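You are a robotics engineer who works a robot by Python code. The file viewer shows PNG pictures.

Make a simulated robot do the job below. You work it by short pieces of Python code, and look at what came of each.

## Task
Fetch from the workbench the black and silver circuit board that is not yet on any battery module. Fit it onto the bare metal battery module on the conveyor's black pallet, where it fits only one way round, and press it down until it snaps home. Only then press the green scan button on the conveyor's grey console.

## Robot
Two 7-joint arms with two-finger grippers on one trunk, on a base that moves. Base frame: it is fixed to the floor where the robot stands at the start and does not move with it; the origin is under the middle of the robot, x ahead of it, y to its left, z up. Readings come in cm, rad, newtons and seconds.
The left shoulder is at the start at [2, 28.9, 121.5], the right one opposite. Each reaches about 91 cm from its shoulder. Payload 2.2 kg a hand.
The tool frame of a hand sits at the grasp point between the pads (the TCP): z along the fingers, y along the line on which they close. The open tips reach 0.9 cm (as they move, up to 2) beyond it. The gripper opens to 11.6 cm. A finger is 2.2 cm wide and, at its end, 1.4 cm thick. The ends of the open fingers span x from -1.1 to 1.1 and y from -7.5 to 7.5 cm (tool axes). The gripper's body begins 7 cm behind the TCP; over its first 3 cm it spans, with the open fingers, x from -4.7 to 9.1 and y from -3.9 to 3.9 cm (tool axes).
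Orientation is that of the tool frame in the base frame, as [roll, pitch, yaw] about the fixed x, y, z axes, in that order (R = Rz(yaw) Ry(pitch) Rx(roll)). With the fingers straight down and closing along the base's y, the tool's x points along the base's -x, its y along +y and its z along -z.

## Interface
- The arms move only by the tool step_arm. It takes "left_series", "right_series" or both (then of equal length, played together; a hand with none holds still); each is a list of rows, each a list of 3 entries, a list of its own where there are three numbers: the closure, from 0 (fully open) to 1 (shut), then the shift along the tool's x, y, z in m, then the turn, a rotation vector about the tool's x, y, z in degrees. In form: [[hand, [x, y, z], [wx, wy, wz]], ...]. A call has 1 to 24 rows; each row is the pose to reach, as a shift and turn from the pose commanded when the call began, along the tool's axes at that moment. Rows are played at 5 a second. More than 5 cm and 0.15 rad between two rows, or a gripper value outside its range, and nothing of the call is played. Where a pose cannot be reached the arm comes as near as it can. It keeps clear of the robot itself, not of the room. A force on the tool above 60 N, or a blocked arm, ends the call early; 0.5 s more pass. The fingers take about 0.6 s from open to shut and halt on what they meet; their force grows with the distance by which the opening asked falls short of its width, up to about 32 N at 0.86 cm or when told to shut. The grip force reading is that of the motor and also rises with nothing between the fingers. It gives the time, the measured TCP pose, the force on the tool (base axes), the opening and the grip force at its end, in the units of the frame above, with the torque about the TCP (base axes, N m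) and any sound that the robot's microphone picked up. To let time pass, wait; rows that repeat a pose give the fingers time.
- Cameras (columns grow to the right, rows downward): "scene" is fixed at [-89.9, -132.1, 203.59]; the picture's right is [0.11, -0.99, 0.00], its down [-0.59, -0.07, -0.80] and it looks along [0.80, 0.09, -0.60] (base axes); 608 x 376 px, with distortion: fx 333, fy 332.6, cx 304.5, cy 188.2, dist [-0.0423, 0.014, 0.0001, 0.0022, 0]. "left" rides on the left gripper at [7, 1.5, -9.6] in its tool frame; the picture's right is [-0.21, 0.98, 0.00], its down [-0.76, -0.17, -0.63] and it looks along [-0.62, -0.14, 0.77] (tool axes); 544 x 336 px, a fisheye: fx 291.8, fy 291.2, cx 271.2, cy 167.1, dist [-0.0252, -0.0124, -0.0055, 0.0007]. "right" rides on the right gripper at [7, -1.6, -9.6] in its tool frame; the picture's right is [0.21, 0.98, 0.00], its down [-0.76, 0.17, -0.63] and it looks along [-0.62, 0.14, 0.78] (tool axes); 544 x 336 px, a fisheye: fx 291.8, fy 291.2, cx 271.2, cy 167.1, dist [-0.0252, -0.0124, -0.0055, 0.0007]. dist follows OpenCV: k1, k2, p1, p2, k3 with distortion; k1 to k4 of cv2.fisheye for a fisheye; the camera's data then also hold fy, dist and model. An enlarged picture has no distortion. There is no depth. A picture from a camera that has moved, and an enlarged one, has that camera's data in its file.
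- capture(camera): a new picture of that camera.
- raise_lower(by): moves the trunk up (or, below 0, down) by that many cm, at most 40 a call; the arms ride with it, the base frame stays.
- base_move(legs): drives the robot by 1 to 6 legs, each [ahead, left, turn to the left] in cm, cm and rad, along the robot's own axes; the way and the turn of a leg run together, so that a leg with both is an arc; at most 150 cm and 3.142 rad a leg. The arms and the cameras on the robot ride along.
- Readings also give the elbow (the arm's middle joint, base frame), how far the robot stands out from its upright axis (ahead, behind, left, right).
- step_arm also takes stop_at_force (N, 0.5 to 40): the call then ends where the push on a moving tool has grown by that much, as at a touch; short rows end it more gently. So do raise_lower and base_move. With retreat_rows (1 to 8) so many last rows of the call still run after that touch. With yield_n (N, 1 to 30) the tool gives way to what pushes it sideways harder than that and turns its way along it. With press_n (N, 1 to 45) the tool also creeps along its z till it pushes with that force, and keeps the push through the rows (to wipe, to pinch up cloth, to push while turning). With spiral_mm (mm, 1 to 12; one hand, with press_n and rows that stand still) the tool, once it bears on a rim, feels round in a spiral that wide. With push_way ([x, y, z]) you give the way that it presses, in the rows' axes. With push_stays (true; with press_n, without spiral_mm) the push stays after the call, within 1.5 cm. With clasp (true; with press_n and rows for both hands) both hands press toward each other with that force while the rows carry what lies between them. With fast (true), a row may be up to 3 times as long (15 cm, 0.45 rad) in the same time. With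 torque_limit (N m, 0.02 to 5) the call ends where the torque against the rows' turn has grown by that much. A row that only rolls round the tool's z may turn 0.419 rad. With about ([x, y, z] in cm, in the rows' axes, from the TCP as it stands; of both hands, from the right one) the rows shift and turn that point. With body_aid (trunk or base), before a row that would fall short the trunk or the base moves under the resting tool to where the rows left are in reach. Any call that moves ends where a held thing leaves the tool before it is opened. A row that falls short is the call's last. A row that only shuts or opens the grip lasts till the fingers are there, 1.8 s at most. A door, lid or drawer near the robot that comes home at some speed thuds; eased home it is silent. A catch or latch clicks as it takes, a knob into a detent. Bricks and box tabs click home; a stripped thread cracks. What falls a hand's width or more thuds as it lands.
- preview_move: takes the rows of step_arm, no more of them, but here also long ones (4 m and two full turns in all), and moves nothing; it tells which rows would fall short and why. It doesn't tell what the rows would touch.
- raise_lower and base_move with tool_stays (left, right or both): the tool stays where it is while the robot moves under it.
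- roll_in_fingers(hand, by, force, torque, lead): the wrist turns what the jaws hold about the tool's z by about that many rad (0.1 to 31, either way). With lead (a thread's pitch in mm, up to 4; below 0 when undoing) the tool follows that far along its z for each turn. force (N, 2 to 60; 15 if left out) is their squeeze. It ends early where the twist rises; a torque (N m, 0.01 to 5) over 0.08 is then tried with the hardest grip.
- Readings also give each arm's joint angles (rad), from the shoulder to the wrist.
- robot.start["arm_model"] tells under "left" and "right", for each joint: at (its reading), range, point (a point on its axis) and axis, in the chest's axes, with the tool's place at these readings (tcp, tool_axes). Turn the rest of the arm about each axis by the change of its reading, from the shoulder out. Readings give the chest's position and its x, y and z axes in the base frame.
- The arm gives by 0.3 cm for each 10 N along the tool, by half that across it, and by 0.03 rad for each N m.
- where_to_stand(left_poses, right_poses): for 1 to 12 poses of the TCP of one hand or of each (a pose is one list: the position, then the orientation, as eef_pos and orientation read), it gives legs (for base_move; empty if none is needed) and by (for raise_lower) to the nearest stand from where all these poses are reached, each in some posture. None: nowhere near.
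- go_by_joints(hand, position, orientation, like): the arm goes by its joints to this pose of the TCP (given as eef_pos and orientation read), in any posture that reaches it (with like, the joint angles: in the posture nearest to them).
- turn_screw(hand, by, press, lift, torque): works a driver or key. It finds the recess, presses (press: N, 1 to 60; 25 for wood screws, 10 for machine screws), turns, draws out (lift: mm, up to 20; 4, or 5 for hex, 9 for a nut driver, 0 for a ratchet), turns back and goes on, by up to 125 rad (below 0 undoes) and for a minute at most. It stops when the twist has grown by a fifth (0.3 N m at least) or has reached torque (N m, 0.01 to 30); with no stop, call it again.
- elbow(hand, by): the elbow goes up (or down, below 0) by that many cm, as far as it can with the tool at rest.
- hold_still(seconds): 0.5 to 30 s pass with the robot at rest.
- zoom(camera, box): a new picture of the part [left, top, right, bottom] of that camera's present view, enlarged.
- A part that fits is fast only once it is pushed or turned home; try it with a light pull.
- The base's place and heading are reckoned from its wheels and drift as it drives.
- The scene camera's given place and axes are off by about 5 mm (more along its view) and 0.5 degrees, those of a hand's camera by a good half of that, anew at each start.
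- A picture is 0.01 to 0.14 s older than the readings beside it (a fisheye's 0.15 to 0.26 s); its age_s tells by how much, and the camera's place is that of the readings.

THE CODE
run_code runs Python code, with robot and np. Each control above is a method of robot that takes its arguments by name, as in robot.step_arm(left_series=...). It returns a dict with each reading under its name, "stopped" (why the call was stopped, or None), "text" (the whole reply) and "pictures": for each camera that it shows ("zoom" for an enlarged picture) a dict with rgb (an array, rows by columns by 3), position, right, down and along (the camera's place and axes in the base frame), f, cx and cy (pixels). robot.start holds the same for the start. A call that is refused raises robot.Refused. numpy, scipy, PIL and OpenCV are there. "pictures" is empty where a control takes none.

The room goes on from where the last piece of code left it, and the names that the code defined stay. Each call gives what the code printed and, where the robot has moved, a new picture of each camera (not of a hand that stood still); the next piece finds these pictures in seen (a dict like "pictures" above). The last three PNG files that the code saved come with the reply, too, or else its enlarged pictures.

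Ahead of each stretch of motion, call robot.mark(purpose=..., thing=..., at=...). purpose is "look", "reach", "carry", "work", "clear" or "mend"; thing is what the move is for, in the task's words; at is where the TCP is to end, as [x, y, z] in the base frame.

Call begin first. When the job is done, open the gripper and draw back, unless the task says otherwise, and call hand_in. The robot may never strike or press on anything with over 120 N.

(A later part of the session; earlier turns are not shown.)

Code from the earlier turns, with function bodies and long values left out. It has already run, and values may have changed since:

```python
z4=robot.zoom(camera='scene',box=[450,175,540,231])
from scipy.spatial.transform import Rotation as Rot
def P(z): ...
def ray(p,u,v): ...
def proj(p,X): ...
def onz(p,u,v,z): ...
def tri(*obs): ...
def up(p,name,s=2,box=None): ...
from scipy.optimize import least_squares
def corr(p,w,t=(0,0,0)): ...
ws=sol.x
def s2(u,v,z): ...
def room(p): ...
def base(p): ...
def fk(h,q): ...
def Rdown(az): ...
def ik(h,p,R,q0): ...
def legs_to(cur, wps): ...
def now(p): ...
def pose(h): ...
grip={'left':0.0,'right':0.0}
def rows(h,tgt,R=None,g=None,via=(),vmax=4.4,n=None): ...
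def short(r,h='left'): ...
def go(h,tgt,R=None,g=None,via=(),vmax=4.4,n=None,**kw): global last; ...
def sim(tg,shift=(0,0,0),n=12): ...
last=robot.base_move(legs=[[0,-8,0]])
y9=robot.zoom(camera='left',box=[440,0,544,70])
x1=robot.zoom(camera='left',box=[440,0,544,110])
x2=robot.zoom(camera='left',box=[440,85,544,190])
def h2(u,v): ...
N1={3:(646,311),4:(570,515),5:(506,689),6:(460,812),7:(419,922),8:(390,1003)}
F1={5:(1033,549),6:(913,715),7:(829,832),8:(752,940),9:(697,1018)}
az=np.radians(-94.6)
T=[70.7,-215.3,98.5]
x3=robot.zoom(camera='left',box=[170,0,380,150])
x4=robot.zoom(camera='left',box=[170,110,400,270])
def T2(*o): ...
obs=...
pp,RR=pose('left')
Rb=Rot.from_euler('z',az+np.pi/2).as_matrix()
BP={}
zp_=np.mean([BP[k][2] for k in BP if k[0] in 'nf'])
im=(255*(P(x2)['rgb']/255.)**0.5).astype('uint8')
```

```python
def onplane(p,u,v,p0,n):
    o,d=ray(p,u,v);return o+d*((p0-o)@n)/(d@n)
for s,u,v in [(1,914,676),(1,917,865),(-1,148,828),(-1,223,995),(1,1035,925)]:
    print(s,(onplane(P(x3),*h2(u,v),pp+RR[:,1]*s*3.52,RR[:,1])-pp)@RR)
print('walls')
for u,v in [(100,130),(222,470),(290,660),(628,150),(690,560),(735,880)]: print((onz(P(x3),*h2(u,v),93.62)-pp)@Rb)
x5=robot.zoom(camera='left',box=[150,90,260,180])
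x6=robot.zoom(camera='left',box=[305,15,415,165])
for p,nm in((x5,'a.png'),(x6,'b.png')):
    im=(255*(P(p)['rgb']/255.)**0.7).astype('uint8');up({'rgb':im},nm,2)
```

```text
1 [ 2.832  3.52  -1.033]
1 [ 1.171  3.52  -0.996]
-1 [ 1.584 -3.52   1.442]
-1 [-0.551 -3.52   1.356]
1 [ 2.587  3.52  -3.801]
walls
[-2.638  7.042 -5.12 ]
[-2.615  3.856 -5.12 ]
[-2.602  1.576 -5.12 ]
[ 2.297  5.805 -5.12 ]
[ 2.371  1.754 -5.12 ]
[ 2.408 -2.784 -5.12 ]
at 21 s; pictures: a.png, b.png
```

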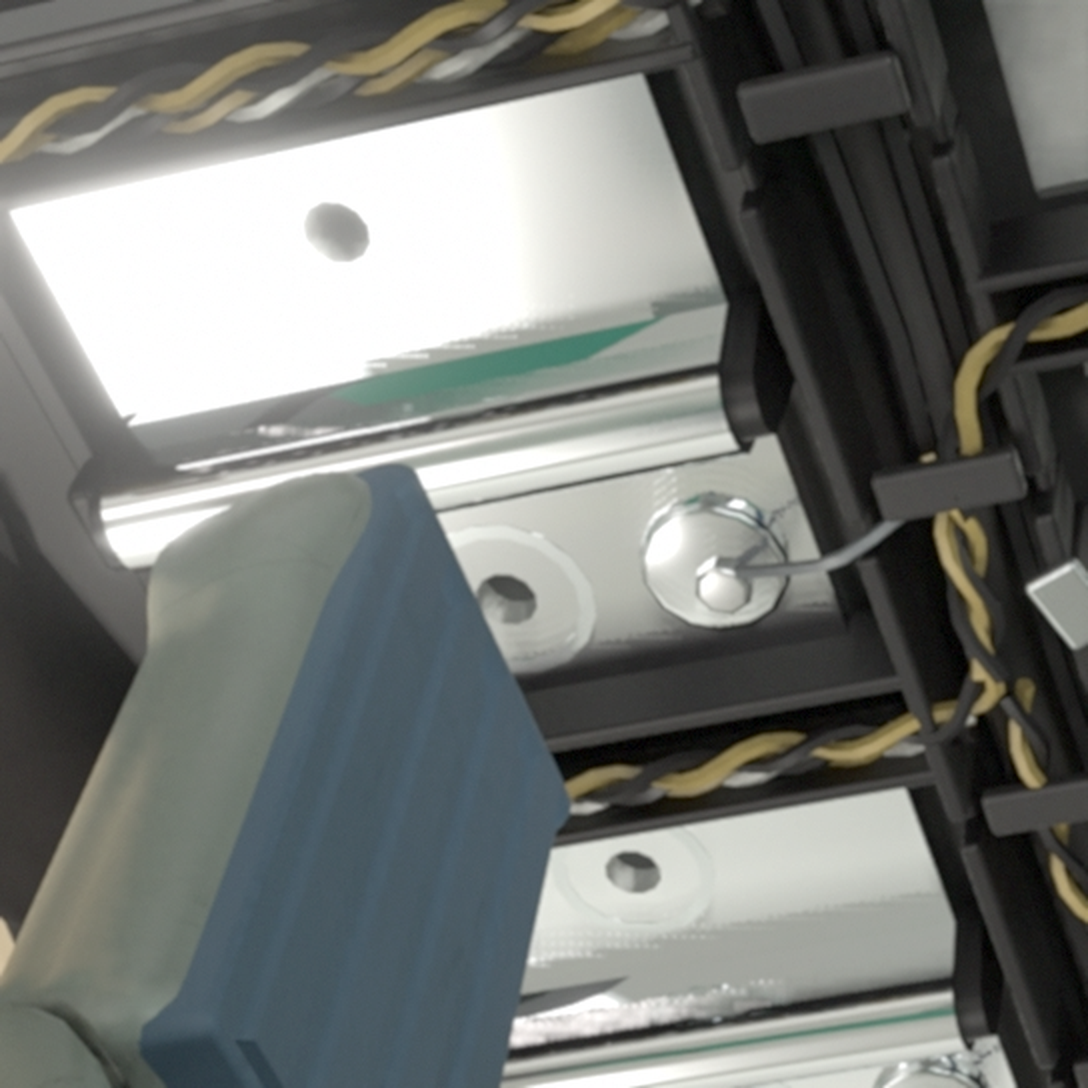

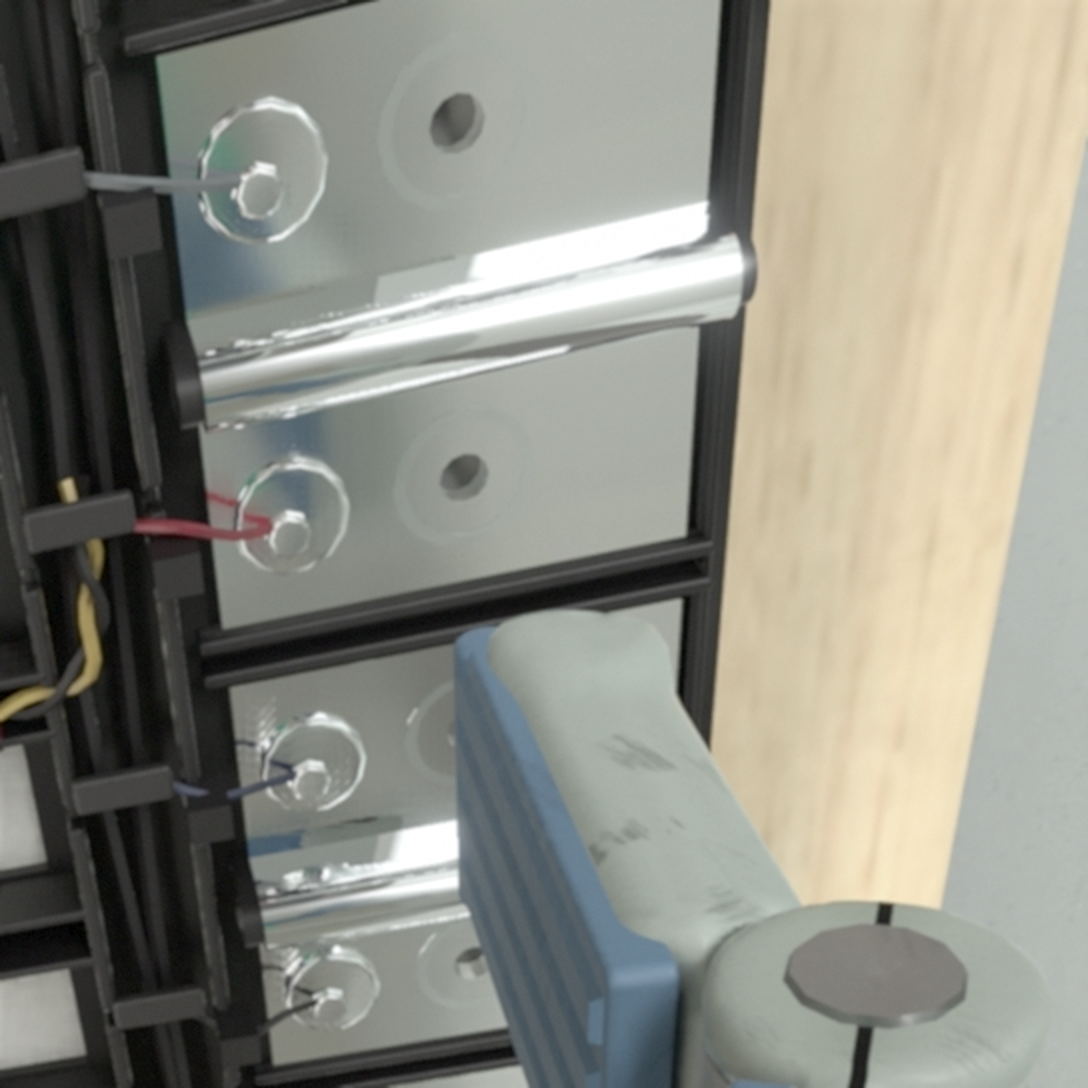

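```python
FO=[(x5,412,462,1,-1,0),(x5,574,812,-1,-1,0),(x5,207,1005,1,-1,1),(x6,455,632,1,1,0),(x6,460,897,-1,1,0),(x6,612,968,1,1,1),(x4,955,545,-1,1,1),(x4,112,672,-1,-1,1)]
ppF,RRF=pp.copy(),RR.copy()
def fres(c,gp):
    r=[]
    for p,u,v,sx,sy,top in FO:
        X=ppF+RRF@np.array([sx*gp[0],sy*gp[1],gp[2] if not top else gp[3]])
        r+=list((proj(corr(P(p),c[:3],c[3:]),X)[0]-h2(u,v))/2.5)
    return r
def res(v):
    c=v[:6];gp=v[6:]
    r=fres(c,gp)
    for k,o in obs.items():
        if k[0] in 'nf':
            X,e=tri(*[(corr(P(p),c[:3],c[3:]),*h2(u,v_)) for p,u,v_ in o]);r.append(e[0]/0.1)
    return np.r_[r,c[:3]/0.004,c[3:]/0.25,(gp[0]-1.1)/0.05,(gp[1]-3.52)/0.1,(gp[2]-1.75)/0.15]
s=least_squares(res,np.r_[np.zeros(6),1.1,3.52,1.7,-2]);print(np.degrees(s.x[:3]),s.x[3:],s.fun[:16])
cL=s.x[:6].copy()
def CL(z): return corr(P(z) if 'pictures' in z else z,cL[:3],cL[3:])
for k,o in obs.items():
    X,e=tri(*[(CL(p),*h2(u,v)) for p,u,v in o]);BP[k]=X;print(k,X,(X-pp)@Rb,e[0].round(2))
for p,u,v in [(x5,720,372),(x5,735,445),(x6,200,357),(x6,205,425)]: print((onz(CL(p),*h2(u,v),BP['n6'][2]+0.68)-pp)@Rb)
```

```text
[-0.494  0.113 -0.071] [-0.19   0.171  0.406  1.092  3.747  1.673 -2.151] [ 2.268  0.855  1.884 -0.825 -2.777 -1.092 -1.945  2.637 -1.8    1.557  1.503 -0.745  1.861 -0.496 -0.83  -0.865]
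n5 [  65.33  -211.352   92.847] [-5.601  3.159 -5.893] 0.02
n6 [  65.134 -213.915   92.839] [-5.591  0.588 -5.901] 0.03
n7 [  64.935 -216.769   92.857] [-5.561 -2.273 -5.883] 0.04
n8 [  64.726 -219.316   92.858] [-5.565 -4.828 -5.882] 0.04
n9 [  64.511 -222.181   92.858] [-5.549 -7.7   -5.882] 0.05
n10 [  64.323 -224.717   92.885] [ -5.533 -10.244  -5.855] 0.06
n11 [  64.114 -227.604   92.895] [ -5.51  -13.138  -5.845] 0.05
f5 [  75.715 -211.958   92.92 ] [ 4.799  3.388 -5.82 ] 0.03
f6 [  75.525 -214.797   92.898] [ 4.837  0.542 -5.842] 0.04
f8 [  75.108 -220.216   92.936] [ 4.856 -4.892 -5.804] 0.05
f9 [  74.971 -222.776   92.907] [ 4.925 -7.455 -5.833] 0.07
f10 [  74.752 -225.653   92.906] [  4.937 -10.34   -5.834] 0.06
f11 [  74.553 -228.041   93.004] [  4.93  -12.736  -5.736] 0.04
f12 [  74.31  -230.932   93.059] [  4.92  -15.638  -5.681] 0.03
bead [  70.757 -215.685   93.55 ] [ 0.156 -0.725 -5.19 ] 0.04
cn6 [  68.581 -213.758   93.418] [-2.168  1.021 -5.322] 0.01
cn7 [  68.396 -216.451   93.512] [-2.137 -1.678 -5.228] 0.04
cn4 [  68.978 -208.342   93.424] [-2.207  6.451 -5.316] 0.01
cf7 [  71.957 -216.725   93.513] [ 1.435 -1.665 -5.227] 0.08
cf5 [  72.365 -211.309   93.499] [ 1.408  3.766 -5.241] 0.04
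hump [  67.234 -215.466   93.833] [-3.374 -0.789 -4.907] 0.11
hump8 [  66.878 -220.778   93.731] [-3.302 -6.113 -5.009] 0.02
plus [  67.279 -228.887   94.307] [ -2.253 -14.164  -4.433] 0.1
tag [  68.901 -217.511   93.555] [-1.548 -2.694 -5.185] 0.06
[-3.313 -0.505 -5.221]
[-3.39  -1.028 -5.221]
[ 2.588  2.257 -5.221]
[ 2.569  1.704 -5.221]
at 21 s; pictures: none, as the robot has not moved
```

```python
def fres(c,gp):
    r=[]
    for p,u,v,sx,sy,top in FO:
        X=ppF+RRF@np.array([sx*gp[0],sy*(gp[1]+top*gp[4]),gp[2] if not top else gp[3]])
        r+=list((proj(corr(P(p),c[:3],c[3:]),X)[0]-h2(u,v))/2.5)
    return r
def res(v):
    c=v[:6];gp=v[6:]
    r=fres(c,gp);zs=[]
    for k,o in obs.items():
        if k[0] in 'nf' and k not in('f11','f12'):
            X,e=tri(*[(corr(P(p),c[:3],c[3:]),*h2(u,v_)) for p,u,v_ in o]);r.append(e[0]/0.15);zs.append(X[2])
    return np.r_[r,(zs-np.mean(zs))/0.05,c[:3]/0.004,c[3:]/0.25,(gp[0]-1.1)/0.05,(gp[1]-3.6)/0.3,(gp[2]-1.75)/0.15,gp[4]/0.1]
s=least_squares(res,np.r_[np.zeros(6),1.1,3.52,1.7,-2,0]);print(np.degrees(s.x[:3]),s.x[3:],s.fun[:16])
cL=s.x[:6].copy()
for k,o in obs.items():
    X,e=tri(*[(CL(p),*h2(u,v)) for p,u,v in o]);BP[k]=X
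for k in ('n5','n6','n7','n8','n10','f5','f6','f8','f10','hump','cn7','cf7'): print(k,BP[k],(BP[k]-pp)@Rb)
```

```text
[-0.304 -0.11  -0.044] [-0.151  0.229  0.15   1.125  3.909  1.759 -2.258 -0.146] [ 0.152  0.202  0.219 -1.083 -0.625 -0.468  0.094  1.105  0.248  0.573 -0.52   0.014  0.777  0.625  0.396 -0.09 ]
n5 [  65.351 -211.197   93.047] [-5.593  3.315 -5.693]
n6 [  65.146 -213.762   93.029] [-5.591  0.742 -5.711]
n7 [  64.939 -216.619   93.037] [-5.569 -2.123 -5.703]
n8 [  64.723 -219.167   93.029] [-5.58  -4.68  -5.711]
n10 [  64.306 -224.57    93.037] [ -5.562 -10.099  -5.703]
f5 [  75.767 -211.84    93.073] [ 4.841  3.509 -5.667]
f6 [  75.568 -214.687   93.038] [ 4.871  0.656 -5.702]
f8 [  75.133 -220.116   93.06 ] [ 4.872 -4.791 -5.68 ]
f10 [  74.758 -225.559   93.016] [  4.935 -10.246  -5.724]
hump [  67.246 -215.328   94.008] [-3.372 -0.651 -4.732]
cn7 [  68.408 -216.317   93.678] [-2.135 -1.544 -5.062]
cf7 [  71.979 -216.607   93.663] [ 1.448 -1.546 -5.077]
at 21 s; pictures: none, as the robot has not moved
```

```python
BC=pp+Rb@np.array([-0.36,-0.68,0]);BC[2]=93.04
az=np.radians(-94.35);Rb=Rot.from_euler('z',az+np.pi/2).as_matrix()
G=BC+Rb@np.array([0,-1.35,0]);print(BC,G)
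robot.mark(purpose='reach',thing='circuit board, by its centre rib',at=[G[0],G[1],95.0])
go('left',[G[0],G[1],96.3],Rdown(az),0.49,n=4)
x7=robot.zoom(camera='left',box=[160,20,400,220])
up(P(x7),'a.png',2)
```

```text
[  70.247 -215.599   93.04 ] [  70.144 -216.945   93.04 ]
time_s: 22.6
left_eef_pos: [70.33, -217.16, 96.14]
left_orientation: [-3.14, -0.002, 1.5]
left_wrist_force: [-0.5, 0.0, 0.7]
left_ft_torque: [-0.03, 0.0, 0.0]
left_grip_width: 5.79
left_grip_force: 0.0
left_joint angles: [1.841, 1.78, 1.271, 1.129, -1.611, -1.513, -0.66]
left_elbow: [48.53, -190.88, 119.23]
right_eef_pos: [-71.22, -222.86, 127.24]
right_orientation: [3.14, -0.001, 1.518]
right_wrist_force: [-0.7, -0.2, 1.1]
right_ft_torque: [0.01, 0.02, 0.0]
right_grip_width: 11.43
right_grip_force: 0.0
right_joint angles: [2.92, -0.007, -0.742, 1.761, 0.166, -1.227, -0.785]
right_elbow: [-47.96, -200.02, 156.57]
left joints allow a turn about the tool's z of: [2.269, -3.665]
trunk travel left (down, up): [-35.7, 13.3]
robot x, y, heading: [-16.69, -189.78, -1.621]
stands out: [41.4, 29.6, 93.4, 60.6]
chest position: [-16.18, -189.94, 121.35]
chest axes: [[-0.0527, -0.9986, -0.0019], [0.9986, -0.0527, -0.0028], [0.0027, -0.002, 1.0]]
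stops so far: 1
at 23 s; pictures: scene, left, a.png
```

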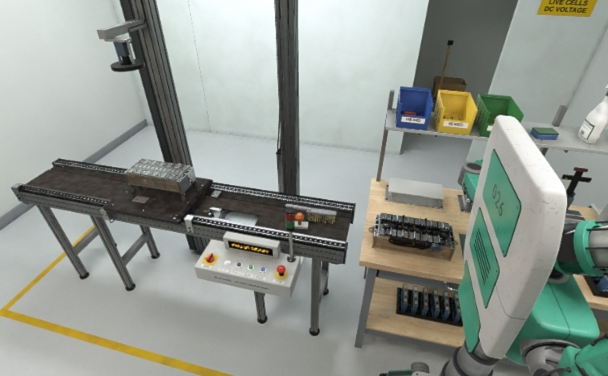

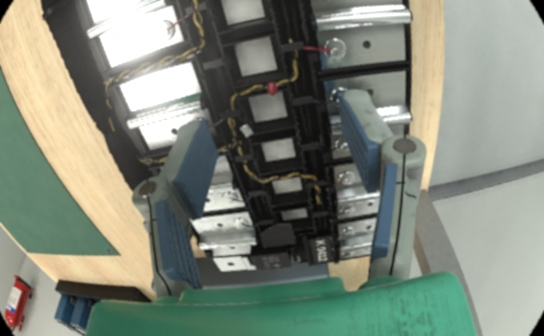

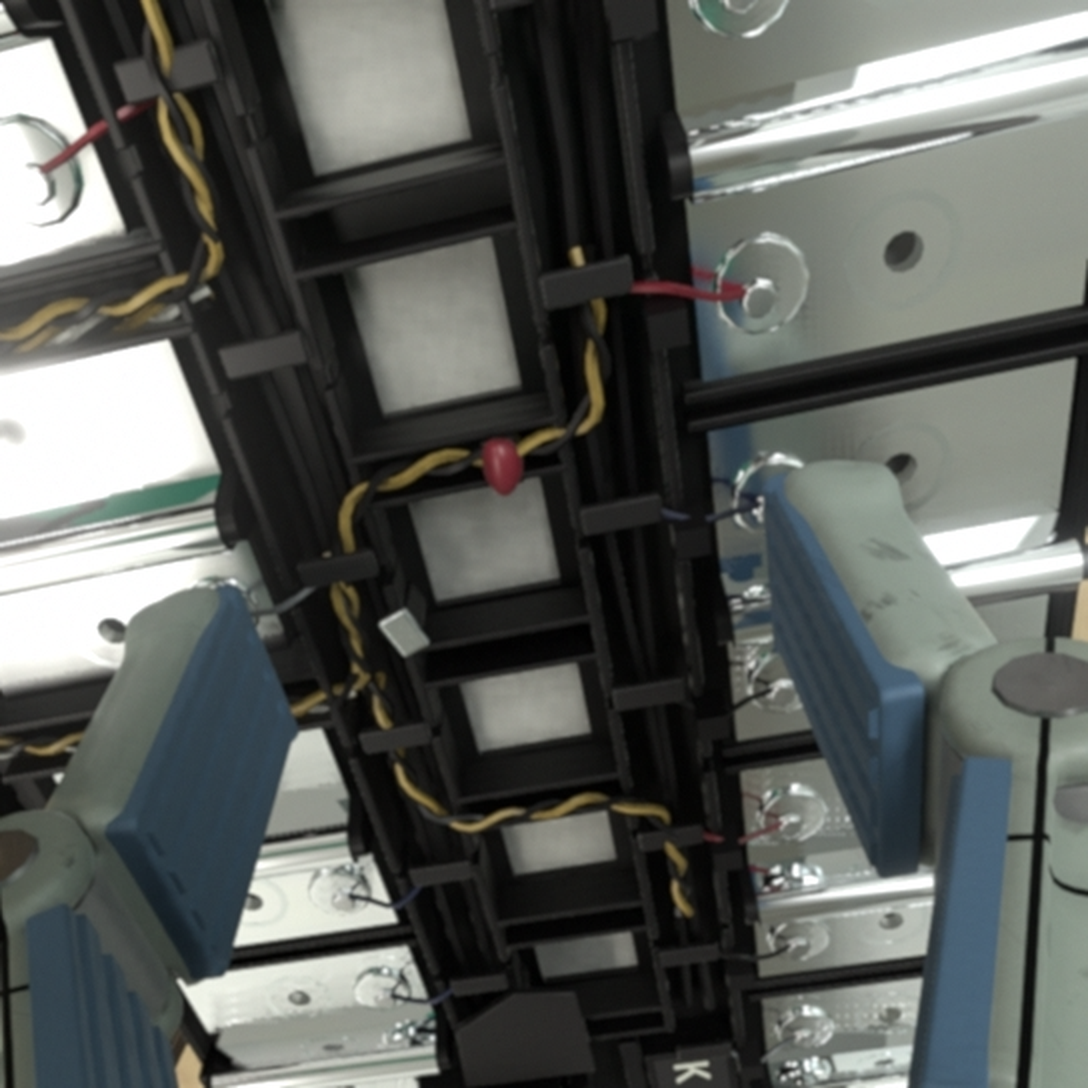

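```python
BM={k:(X-BC)@Rb for k,X in BP.items()}
for k in BM: print(k,BM[k])
def fitpose(M,ob,p0,R0,C=None):
    def f(v):
        R=R0@Rot.from_rotvec(v[3:]).as_matrix()
        return np.concatenate([proj(c,p0+v[:3]+R@M[k])[0]-uv for k,c,uv in ob])
    s=least_squares(f,np.zeros(6));return p0+s.x[:3],R0@Rot.from_rotvec(s.x[3:]).as_matrix(),np.sqrt(np.mean(s.fun**2))
o7={'n6':(8,433),'n7':(113,630),'n9':(252,902),'n10':(299,997),'f6':(903,250),'f10':(892,921),'f11':(892,1014),'bead':(502,465),'cn6':(262,355),'cn7':(337,568),'cf7':(621,514),'tag':(404,632)}
pb,Rbb,e=fitpose(BM,[(k,CL(x7),h2(*o7[k])) for k in o7],BC,Rb)
pp,RR=pose('left');print(pb,Rot.from_matrix(Rbb).as_euler('xyz',degrees=True),e,(pp-pb)@Rbb)
for u,v in [(238,585),(298,728),(764,480),(774,648)]: print((onz(CL(x7),*h2(u,v),pp[2]-1.85)-pb)@Rbb)
```

```text
n5 [-5.216  4.018  0.007]
n6 [-5.225  1.444 -0.011]
n7 [-5.215 -1.42  -0.003]
n8 [-5.237 -3.977 -0.011]
n9 [-5.242 -6.851 -0.021]
n10 [-5.243 -9.396 -0.003]
n11 [ -5.24  -12.291  -0.002]
f5 [5.219 4.167 0.033]
f6 [ 5.237  1.313 -0.002]
f8 [ 5.214 -4.134  0.02 ]
f9 [ 5.263 -6.7   -0.016]
f10 [ 5.253 -9.589 -0.024]
f11 [  5.228 -11.987   0.068]
f12 [  5.195 -14.89    0.115]
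bead [0.527 0.079 0.669]
cn6 [-1.79   1.848  0.555]
cn7 [-1.779 -0.856  0.638]
cn4 [-1.788  7.287  0.585]
cf7 [ 1.804 -0.874  0.623]
cf5 [1.817 4.569 0.63 ]
hump [-3.012  0.043  0.968]
hump8 [-2.978 -5.287  0.849]
plus [ -1.983 -13.353   1.395]
tag [-1.196 -1.879  0.676]
[  70.016 -215.703   92.874] [ 0.212 -0.015 -4.229] 0.6424824135051678 [ 0.421 -1.417  3.271]
[-2.749 -0.395  1.418]
[-2.736 -2.552  1.426]
[ 3.387 -0.367  1.416]
[ 3.372 -2.603  1.425]
at 23 s; pictures: none, as the robot has not moved
```

```python
def rel(h,ds,g=None,ws=None,**kw):
    global last
    p0,R0=pose(h);g=grip[h] if g is None else g
    gs=g if isinstance(g,list) else [g]*len(ds)
    rs=[[float(gs[i]),(R0.T@np.array(d,float)/100).tolist(),[0,0,0] if ws is None else (R0.T@np.array(ws[i],float)).tolist()] for i,d in enumerate(ds)]
    last=robot.step_arm(**{h+'_series':rs},**kw);grip[h]=gs[-1]
    print('\n'.join(l for l in last['text'].split('\n') if not l.startswith(('right' if h=='left' else 'left','chest','trunk','stands'))))
d=Rb@np.array([-0.36,0.10,0])
rel('left',[d+[0,0,-0.25],d+[0,0,-0.55],d+[0,0,-0.85],d+[0,0,-1.1],d+[0,0,-1.3],d+[0,0,-1.45]],stop_at_force=3)
x8=robot.zoom(camera='left',box=[160,20,400,220])
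up(P(x8),'a.png',2)
```

```text
time_s: 23.8
left_eef_pos: [70.13, -217.03, 95.92]
left_orientation: [3.141, 0.0, 1.5]
left_wrist_force: [0.9, 0.2, 1.1]
left_ft_torque: [0.05, 0.01, 0.0]
left_grip_width: 5.79
left_grip_force: 0.2
left_joint angles: [1.84, 1.791, 1.265, 1.147, -1.609, -1.506, -0.651]
left_elbow: [49.03, -190.43, 119.33]
left joints allow a turn about the tool's z of: [2.269, -3.665]
robot x, y, heading: [-16.7, -189.78, -1.621]
stops so far: 1
stopped in row 3 (left hand): the force on the tool changed by as much as was asked; the commanded pose now lies on the row's line, as far along as the tool got
at 24 s; pictures: scene, a.png
```

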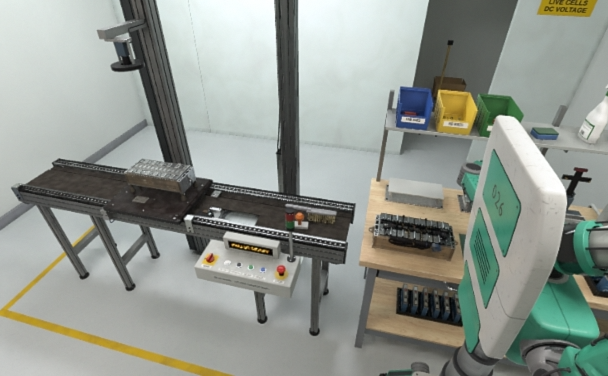

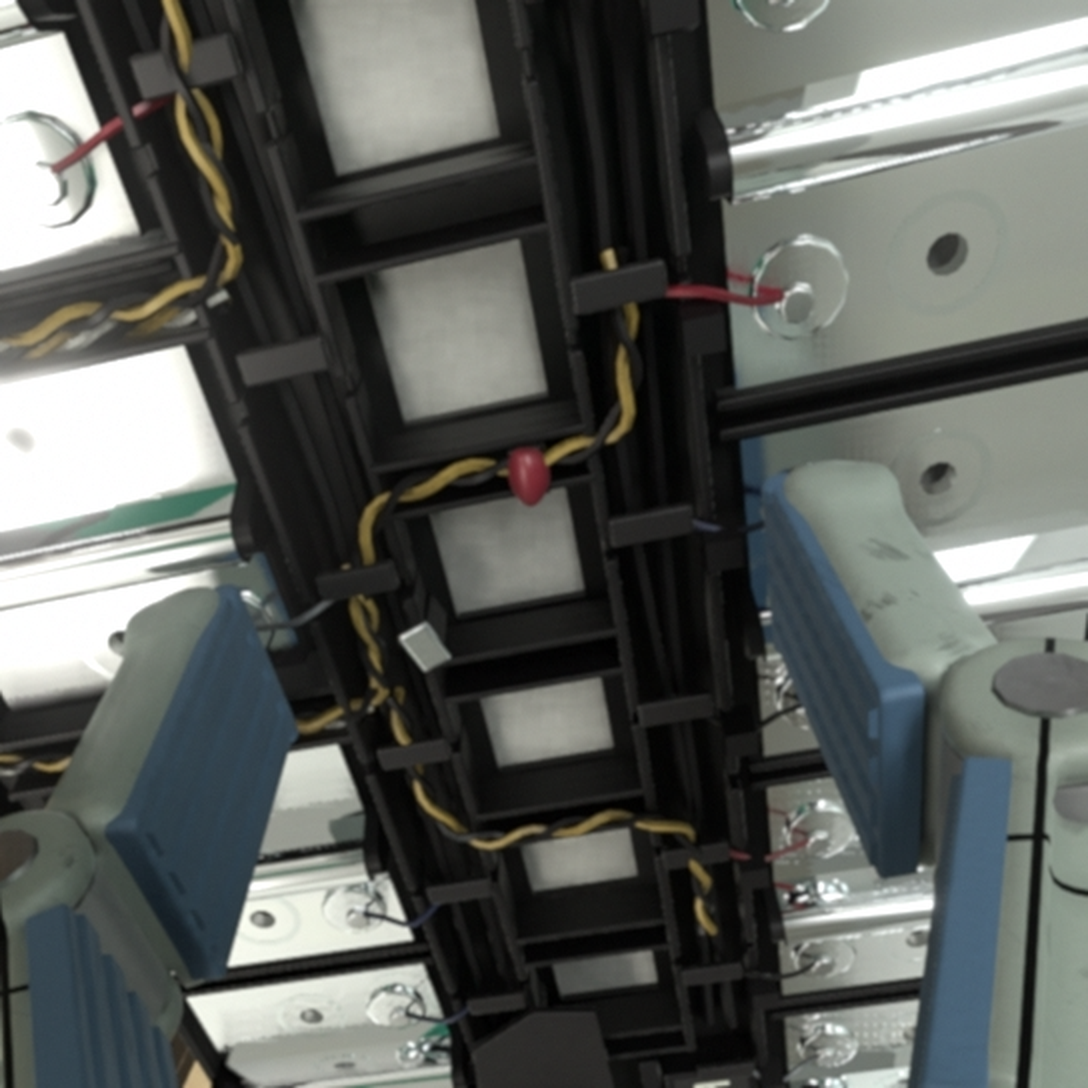

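```python
o8={'n6':(20,439),'n9':(262,919),'n10':(311,1016),'f6':(947,253),'f10':(917,938),'bead':(529,475),'cn6':(282,361),'cn7':(357,580),'cf7':(651,525),'tag':(425,647)}
pb,Rbb,e=fitpose(BM,[(k,CL(x8),h2(*o8[k])) for k in o8],BC,Rb)
pp,RR=pose('left');print(pb,Rot.from_matrix(Rbb).as_euler('xyz',degrees=True),e,(pp-pb)@Rbb)
for u,v in [(238,585),(298,728),(764,480),(774,648)]: print((onz(CL(x8),*h2(u,v),pp[2]-1.85)-pb)@Rbb)
for nm,o in {'div near top':[(x2,585,160),(x5,898,683)],'div near top2':[(x2,548,225),(x5,935,775)],'div far':[(x2,835,272),(x4,706,412)]}.items():
    X,e=tri(*[(CL(p),*h2(u,v)) for p,u,v in o]);print(nm,(X-BC)@Rb,e)
```

```text
[  70.109 -215.625   93.063] [-0.084  0.12  -4.445] 0.5715086128888964 [ 0.124 -1.404  2.855]
[-3.053 -0.403  1.   ]
[-3.037 -2.558  0.997]
[ 3.059 -0.36   1.013]
[ 3.052 -2.595  1.009]
div near top [-2.536 -2.25   0.685] [0.049 0.049]
div near top2 [-2.539 -3.17   0.588] [0.069 0.069]
div far [ 2.675 -5.147  0.12 ] [0.053 0.053]
at 24 s; pictures: none, as the robot has not moved
```

```python
d=Rb@np.array([-0.05,0.08,0]);w=[0,0,4.0]
rel('left',[d+[0,0,0.15],d+[0,0,0.05],d+[0,0,-0.25],d+[0,0,-0.55],d+[0,0,-0.85],d+[0,0,-1.05],d+[0,0,-1.2]],ws=[[0,0,3]]+[w]*6,stop_at_force=3)
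x9=robot.zoom(camera='left',box=[160,20,400,220])
up(P(x9),'a.png',2)
```

```text
time_s: 25.2
left_eef_pos: [70.1, -216.89, 95.61]
left_orientation: [-3.141, 0.003, 1.565]
left_wrist_force: [0.7, -1.0, 0.9]
left_ft_torque: [-0.02, 0.03, 0.04]
left_grip_width: 5.79
left_grip_force: 0.0
left_joint angles: [1.838, 1.792, 1.26, 1.143, -1.604, -1.497, -0.592]
left_elbow: [49.03, -190.43, 119.33]
left joints allow a turn about the tool's z of: [2.269, -3.491]
robot x, y, heading: [-16.69, -189.78, -1.621]
stops so far: 1
stopped in row 5 (left hand): the force on the tool changed by as much as was asked; the commanded pose now lies on the row's line, as far along as the tool got
at 25 s; pictures: scene, left, a.png
```

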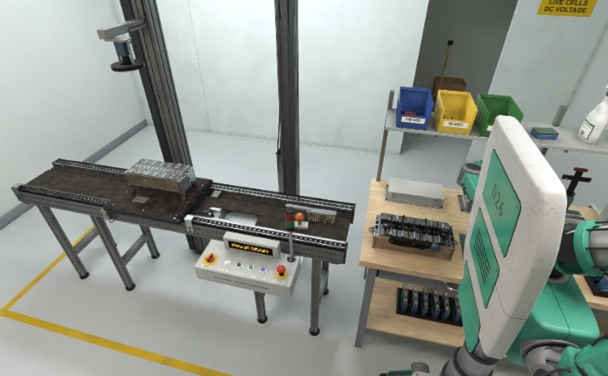

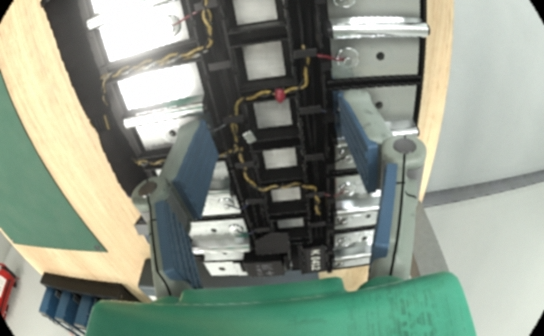

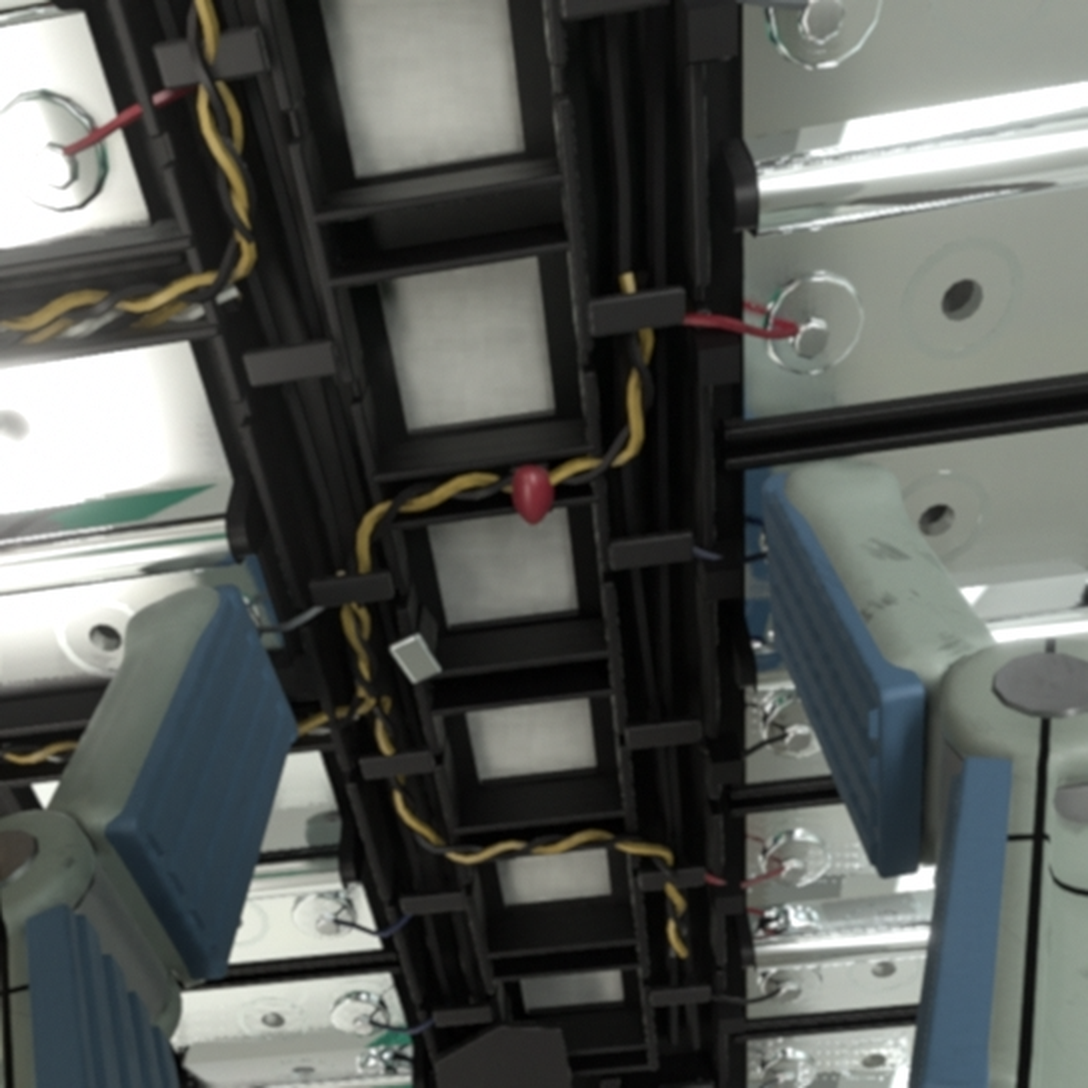

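```python
BC=np.array([70.13,-215.63,93.03]);azg=az+np.pi/2
G=BC+Rb@np.array([-3.9,0,0]);pp,RR=pose('left')
robot.mark(purpose='mend',thing='circuit board, by its middle ridge',at=[G[0],G[1],95.2])
go('left',[G[0],G[1],96.6],Rdown(azg),0.915,via=[pp+[0,0,2.5],(G[0],G[1],97.2)],n=14)
xa=robot.zoom(camera='left',box=[180,20,380,200])
xb=robot.zoom(camera='left',box=[60,0,500,270])
up(P(xa),'a.png',2);up(P(xb),'b.png',2)
```

```text
time_s: 28.3
left_eef_pos: [66.13, -215.25, 96.61]
left_orientation: [3.138, 0.006, 3.064]
left_wrist_force: [-0.4, 0.1, -0.9]
left_ft_torque: [-0.04, -0.02, -0.01]
left_grip_width: 0.72
left_grip_force: 0.0
left_joint angles: [1.829, 1.909, 1.332, 1.389, -1.663, -1.559, 1.037]
left_elbow: [48.45, -186.35, 118.33]
right_eef_pos: [-71.23, -222.84, 127.24]
right_orientation: [3.14, -0.001, 1.518]
right_wrist_force: [-0.8, -0.7, 0.9]
right_ft_torque: [0.0, 0.03, 0.02]
right_grip_width: 11.43
right_grip_force: 0.1
right_joint angles: [2.92, -0.007, -0.742, 1.761, 0.166, -1.227, -0.785]
right_elbow: [-47.73, -200.33, 156.51]
left joints allow a turn about the tool's z of: [4.014, -1.92]
trunk travel left (down, up): [-35.8, 13.2]
robot x, y, heading: [-16.69, -189.78, -1.621]
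stands out: [41.4, 29.6, 88.9, 60.6]
chest position: [-16.21, -189.92, 121.35]
chest axes: [[-0.0528, -0.9986, -0.0017], [0.9986, -0.0528, -0.0025], [0.0024, -0.0018, 1.0]]
stops so far: 1
at 28 s; pictures: scene, left, a.png, b.png
```

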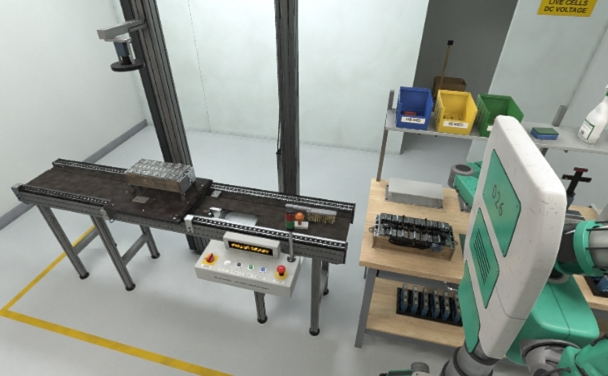

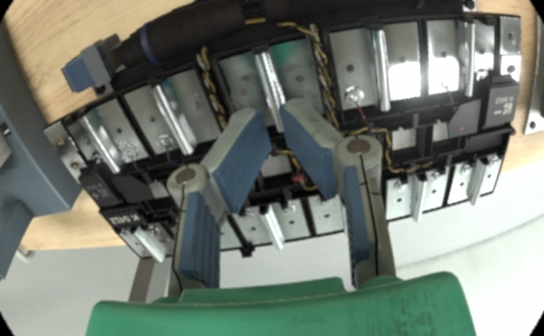

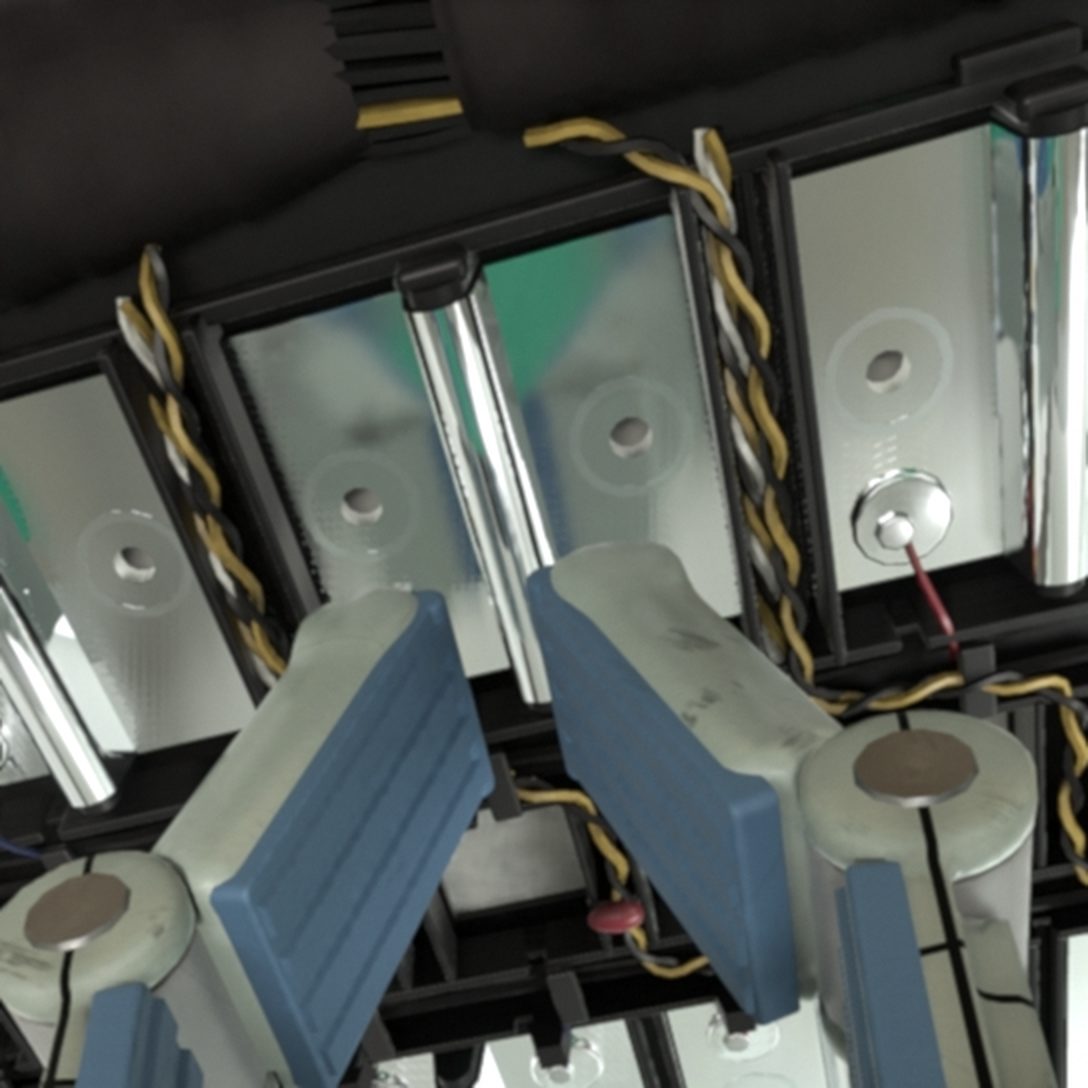

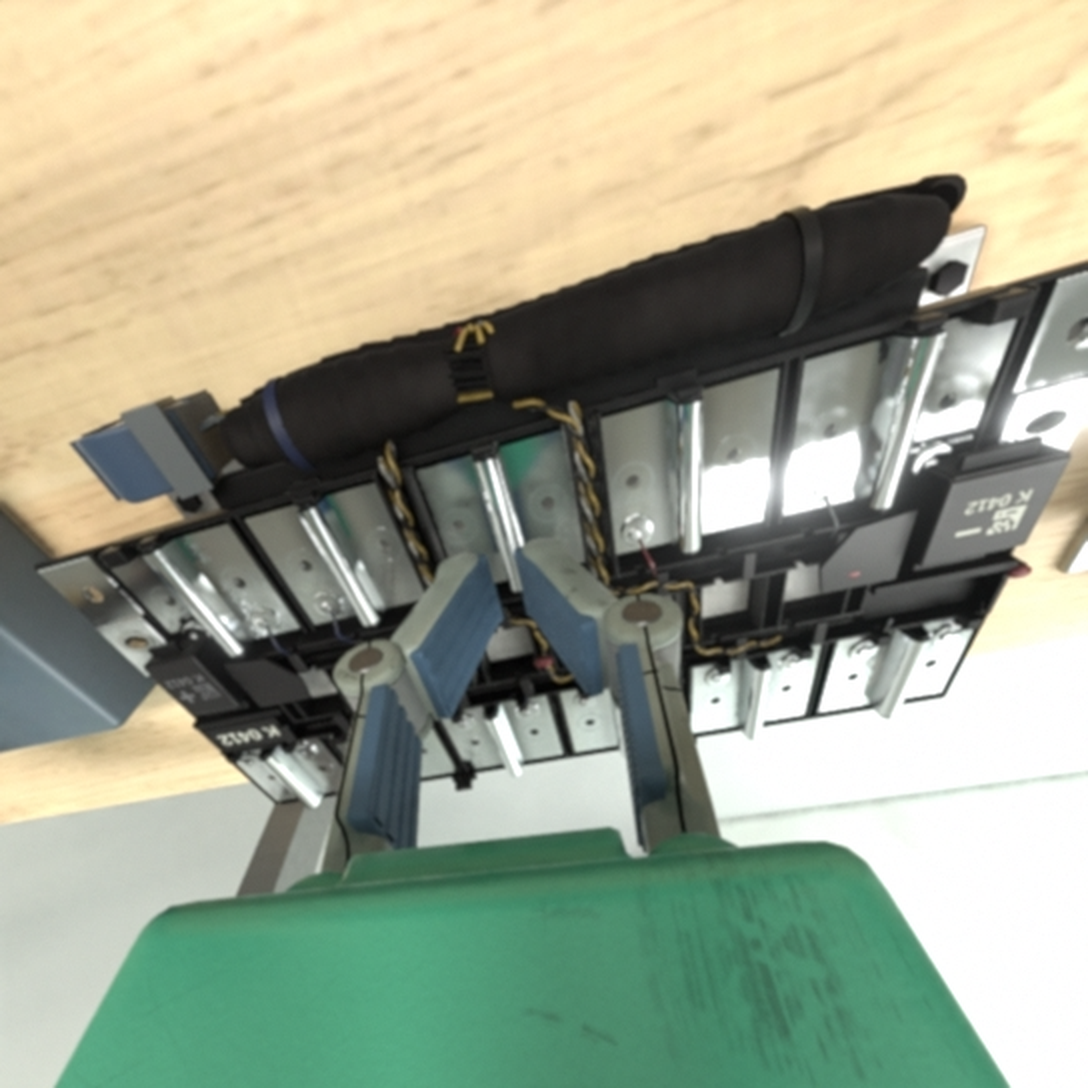

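```python
# idealised board model: holes in the plates
for i in range(2,12):
    BM['n%d'%i]=np.array([-5.23,(6-2*(i//2))*2.72+(1.43 if i%2==0 else -1.43),0])
for i in range(3,11):
    BM['f%d'%i]=np.array([5.23,(5-2*((i-1)//2))*2.72+(1.43 if i%2==1 else -1.43),0])
oa=[('n8',xa,134,564),('n7',xa,362,506),('n6',xa,631,437),('n5',xa,888,371),('bead',xa,615,917),('n4',xb,735,452),('n9',xb,306,565),('n10',xb,239,583),('f6',xb,590,722),('f7',xb,534,732),('f3',xb,786,688),('f8',xb,477,742)]
pb,Rbb,e=fitpose(BM,[(k,CL(p),h2(u,v)) for k,p,u,v in oa],BC,Rb)
pp,RR=pose('left');print(pb,Rot.from_matrix(Rbb).as_euler('xyz',degrees=True),e,(pp-pb)@Rbb)
for u,v in [(442,590),(496,785),(527,570),(566,772),(300,620),(680,555)]: print((onz(CL(xa),*h2(u,v),pp[2]-1.95)-pb)@Rbb)
for u,v in [(408,312),(484,290),(527,703)]: print('hump',(onz(CL(xa),*h2(u,v),pb[2]+0.7)-pb)@Rbb)
for u,v in [(200,325),(680,195)]: print('div',(onz(CL(xa),*h2(u,v),pb[2]+0.6)-pb)@Rbb)
```

```text
[  70.148 -215.24    92.735] [-0.144 -0.222 -1.855] 0.5675229657405305 [-4.001 -0.15   3.89 ]
[-5.053 -0.56   1.943]
[-2.739 -0.648  1.934]
[-5.048  0.256  1.945]
[-2.712  0.093  1.935]
[-5.098 -1.95   1.939]
[-4.831  1.65   1.948]
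hump [-7.195 -0.286  0.727]
hump [-7.202  0.426  0.729]
hump [-2.862 -0.253  0.71 ]
div [-7.546 -2.172  0.624]
div [-7.499  2.261  0.635]
at 28 s; pictures: none, as the robot has not moved
```

```python
def ang(a,b): return np.degrees(np.arctan2(-(a-b)[0],(a-b)[1]))
a_,b_=onz(CL(xb),*h2(947,276),87),onz(CL(xb),*h2(190,502),87);print(a_,b_,ang(a_,b_))
Z4=corr(P(z4),ws)
a_,b_=onz(Z4,82,234,87),onz(Z4,479,291,87);print(a_,b_,ang(a_,b_),ang(onz(Z4,103,184,93),onz(Z4,536,241,93)))
print(onz(CL(y9),283,383,87), 'corner before',onz(CL(y9),338,413,93),'now',onz(CL(xb),*h2(36,566),93))
```

```text
[  63.652 -199.404   87.   ] [  62.801 -228.658   87.   ] -1.6648708725535577
[  57.308 -203.356   87.   ] [  53.335 -233.036   87.   ] -7.623310154842895 -6.835994651848713
[  61.782 -228.862   87.   ] corner before [  60.874 -230.615   93.   ] now [  62.033 -230.268   93.   ]
at 28 s; pictures: none, as the robot has not moved
```

```python
xa2=robot.zoom(camera='left',box=[180,20,380,200])
xb2=robot.zoom(camera='left',box=[60,0,500,270])
print(xa2['text'],P(xa2)['age_s'],P(xa)['position'],P(xa2)['position'],P(xa)['right'],P(xa2)['right'])
up(P(xa2),'a.png',2);up(P(xb2),'b.png',2)
```

```text
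2.33 times; it has an f, cx and cy of its own 0.241 [  59.08 -213.24  106.06] [  59.08 -213.24  106.06] [0.287 0.958 0.006] [0.287 0.958 0.006]
at 28 s; pictures: a.png, b.png
```

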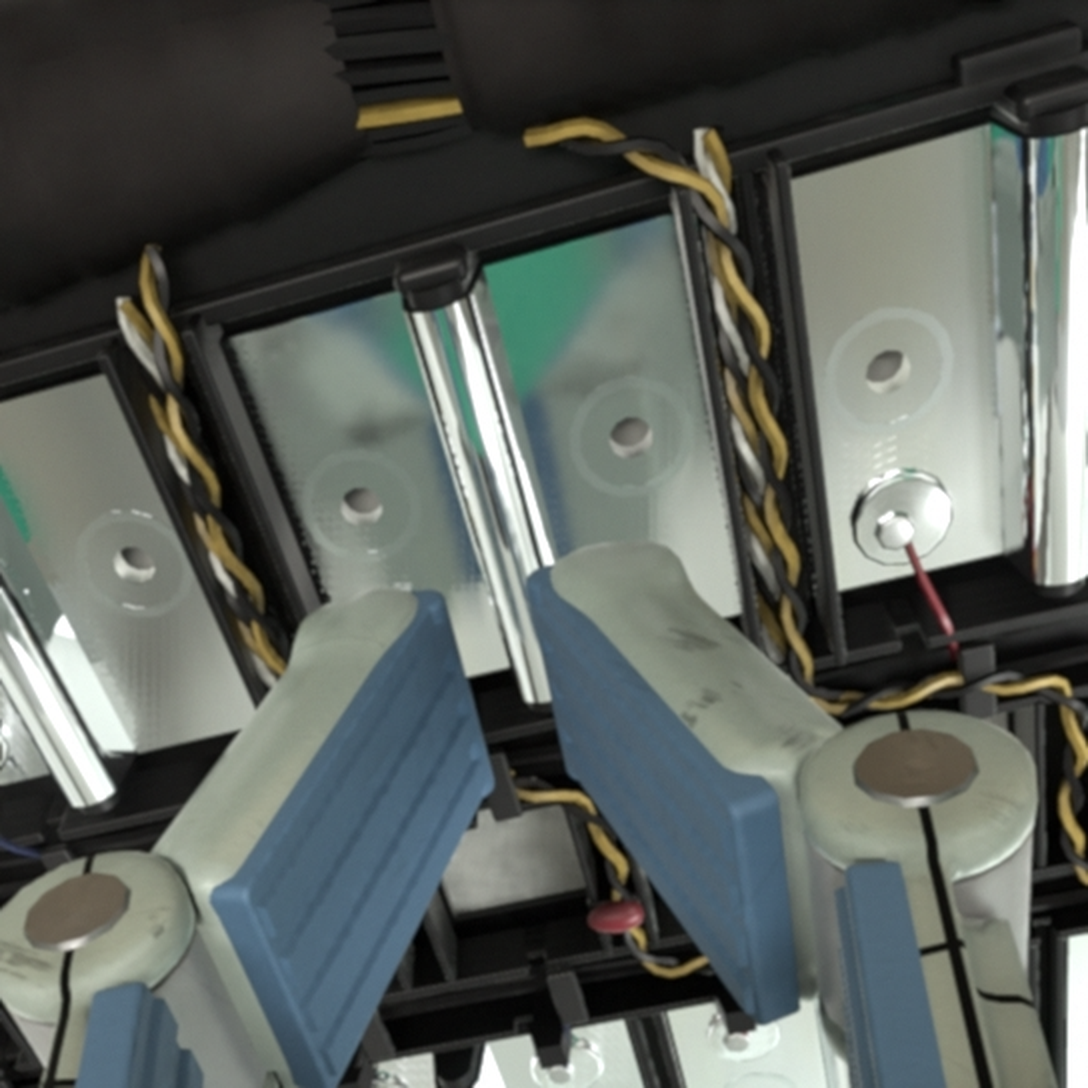

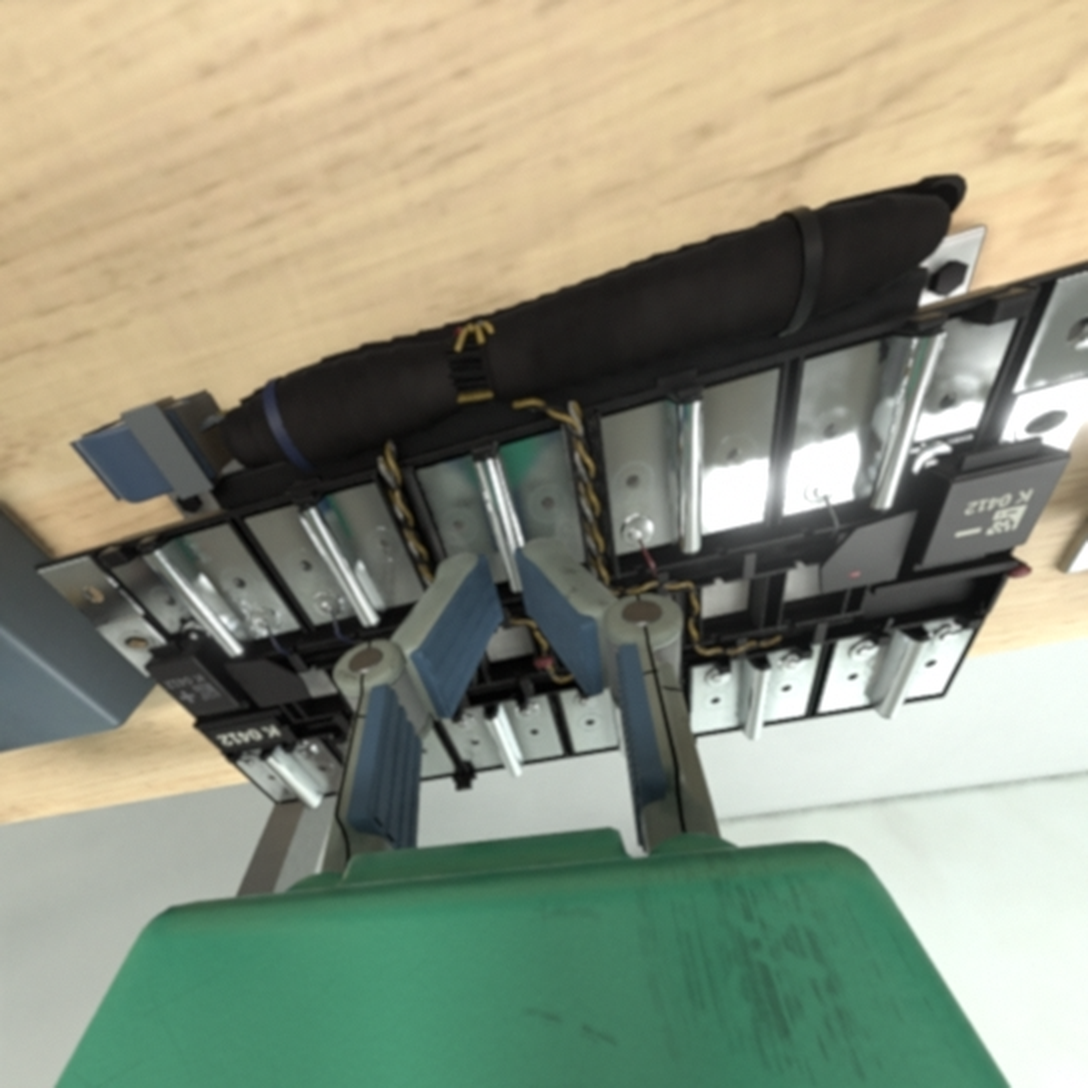

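```python
o9={'n6':(10,424),'n7':(105,637),'n10':(272,1019),'f6':(962,299),'f7':(936,519),'f10':(883,968),'bead':(533,493),'cn6':(288,362),'cn7':(352,589),'cf7':(651,550),'tag':(416,659)}
p_,R_9,e=fitpose(BM,[(k,CL(x9),h2(*o9[k])) for k in o9],BC,Rb);print(p_,Rot.from_matrix(R_9).as_euler('xyz',degrees=True),e)
print('bench back edge now',ang(onz(CL(xb),*h2(1085,649),86.6),onz(CL(xb),*h2(3,826),86.6)))
c=robot.capture(camera='left');print(c['text'])
cp_=c['pictures']['left'];print(np.abs(cp_['rgb'].astype(int)-seen['left']['rgb']).mean())
M=np.stack([cp_['right'],cp_['down'],cp_['along']],1);print((RR.T@M).T,(cp_['position']-pp)@RR)
for z in (x7,x8,x9,xa): print(P(z)['right'],P(z)['down'],P(z)['f'],P(z)['cx'],P(z)['cy'])
Cx=np.array(last['chest axes']);p_,R_,_=fk('left',last['left_joint angles']);print(np.array(last['chest position'])+p_@Cx,Rot.from_matrix(Cx.T@R_).as_euler('xyz'))
up(cp_,'a.png',2.5)
```

```text
[  70.115 -215.487   93.091] [ 0.509  0.018 -4.48 ] 0.5626871255489256
bench back edge now -2.377738929064131
taken
3.2026927958683475
[[-0.212  0.977 -0.001]
 [-0.757 -0.165 -0.632]
 [-0.618 -0.133  0.775]] [ 7.128  1.492 -9.488]
[ 0.96  -0.282 -0.   ] [-0.219 -0.746  0.629] 553.6 248.5 385.8
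[ 0.959 -0.282  0.002] [-0.22  -0.743  0.632] 553.6 248.5 385.8
[ 0.975 -0.221  0.001] [-0.172 -0.756  0.631] 553.6 248.5 385.8
[0.287 0.958 0.006] [ 0.738 -0.225  0.636] 680.8 245.2 433.2
[  66.203 -214.991   96.651] [3.141 0.003 3.064]
at 28 s; pictures: a.png
```

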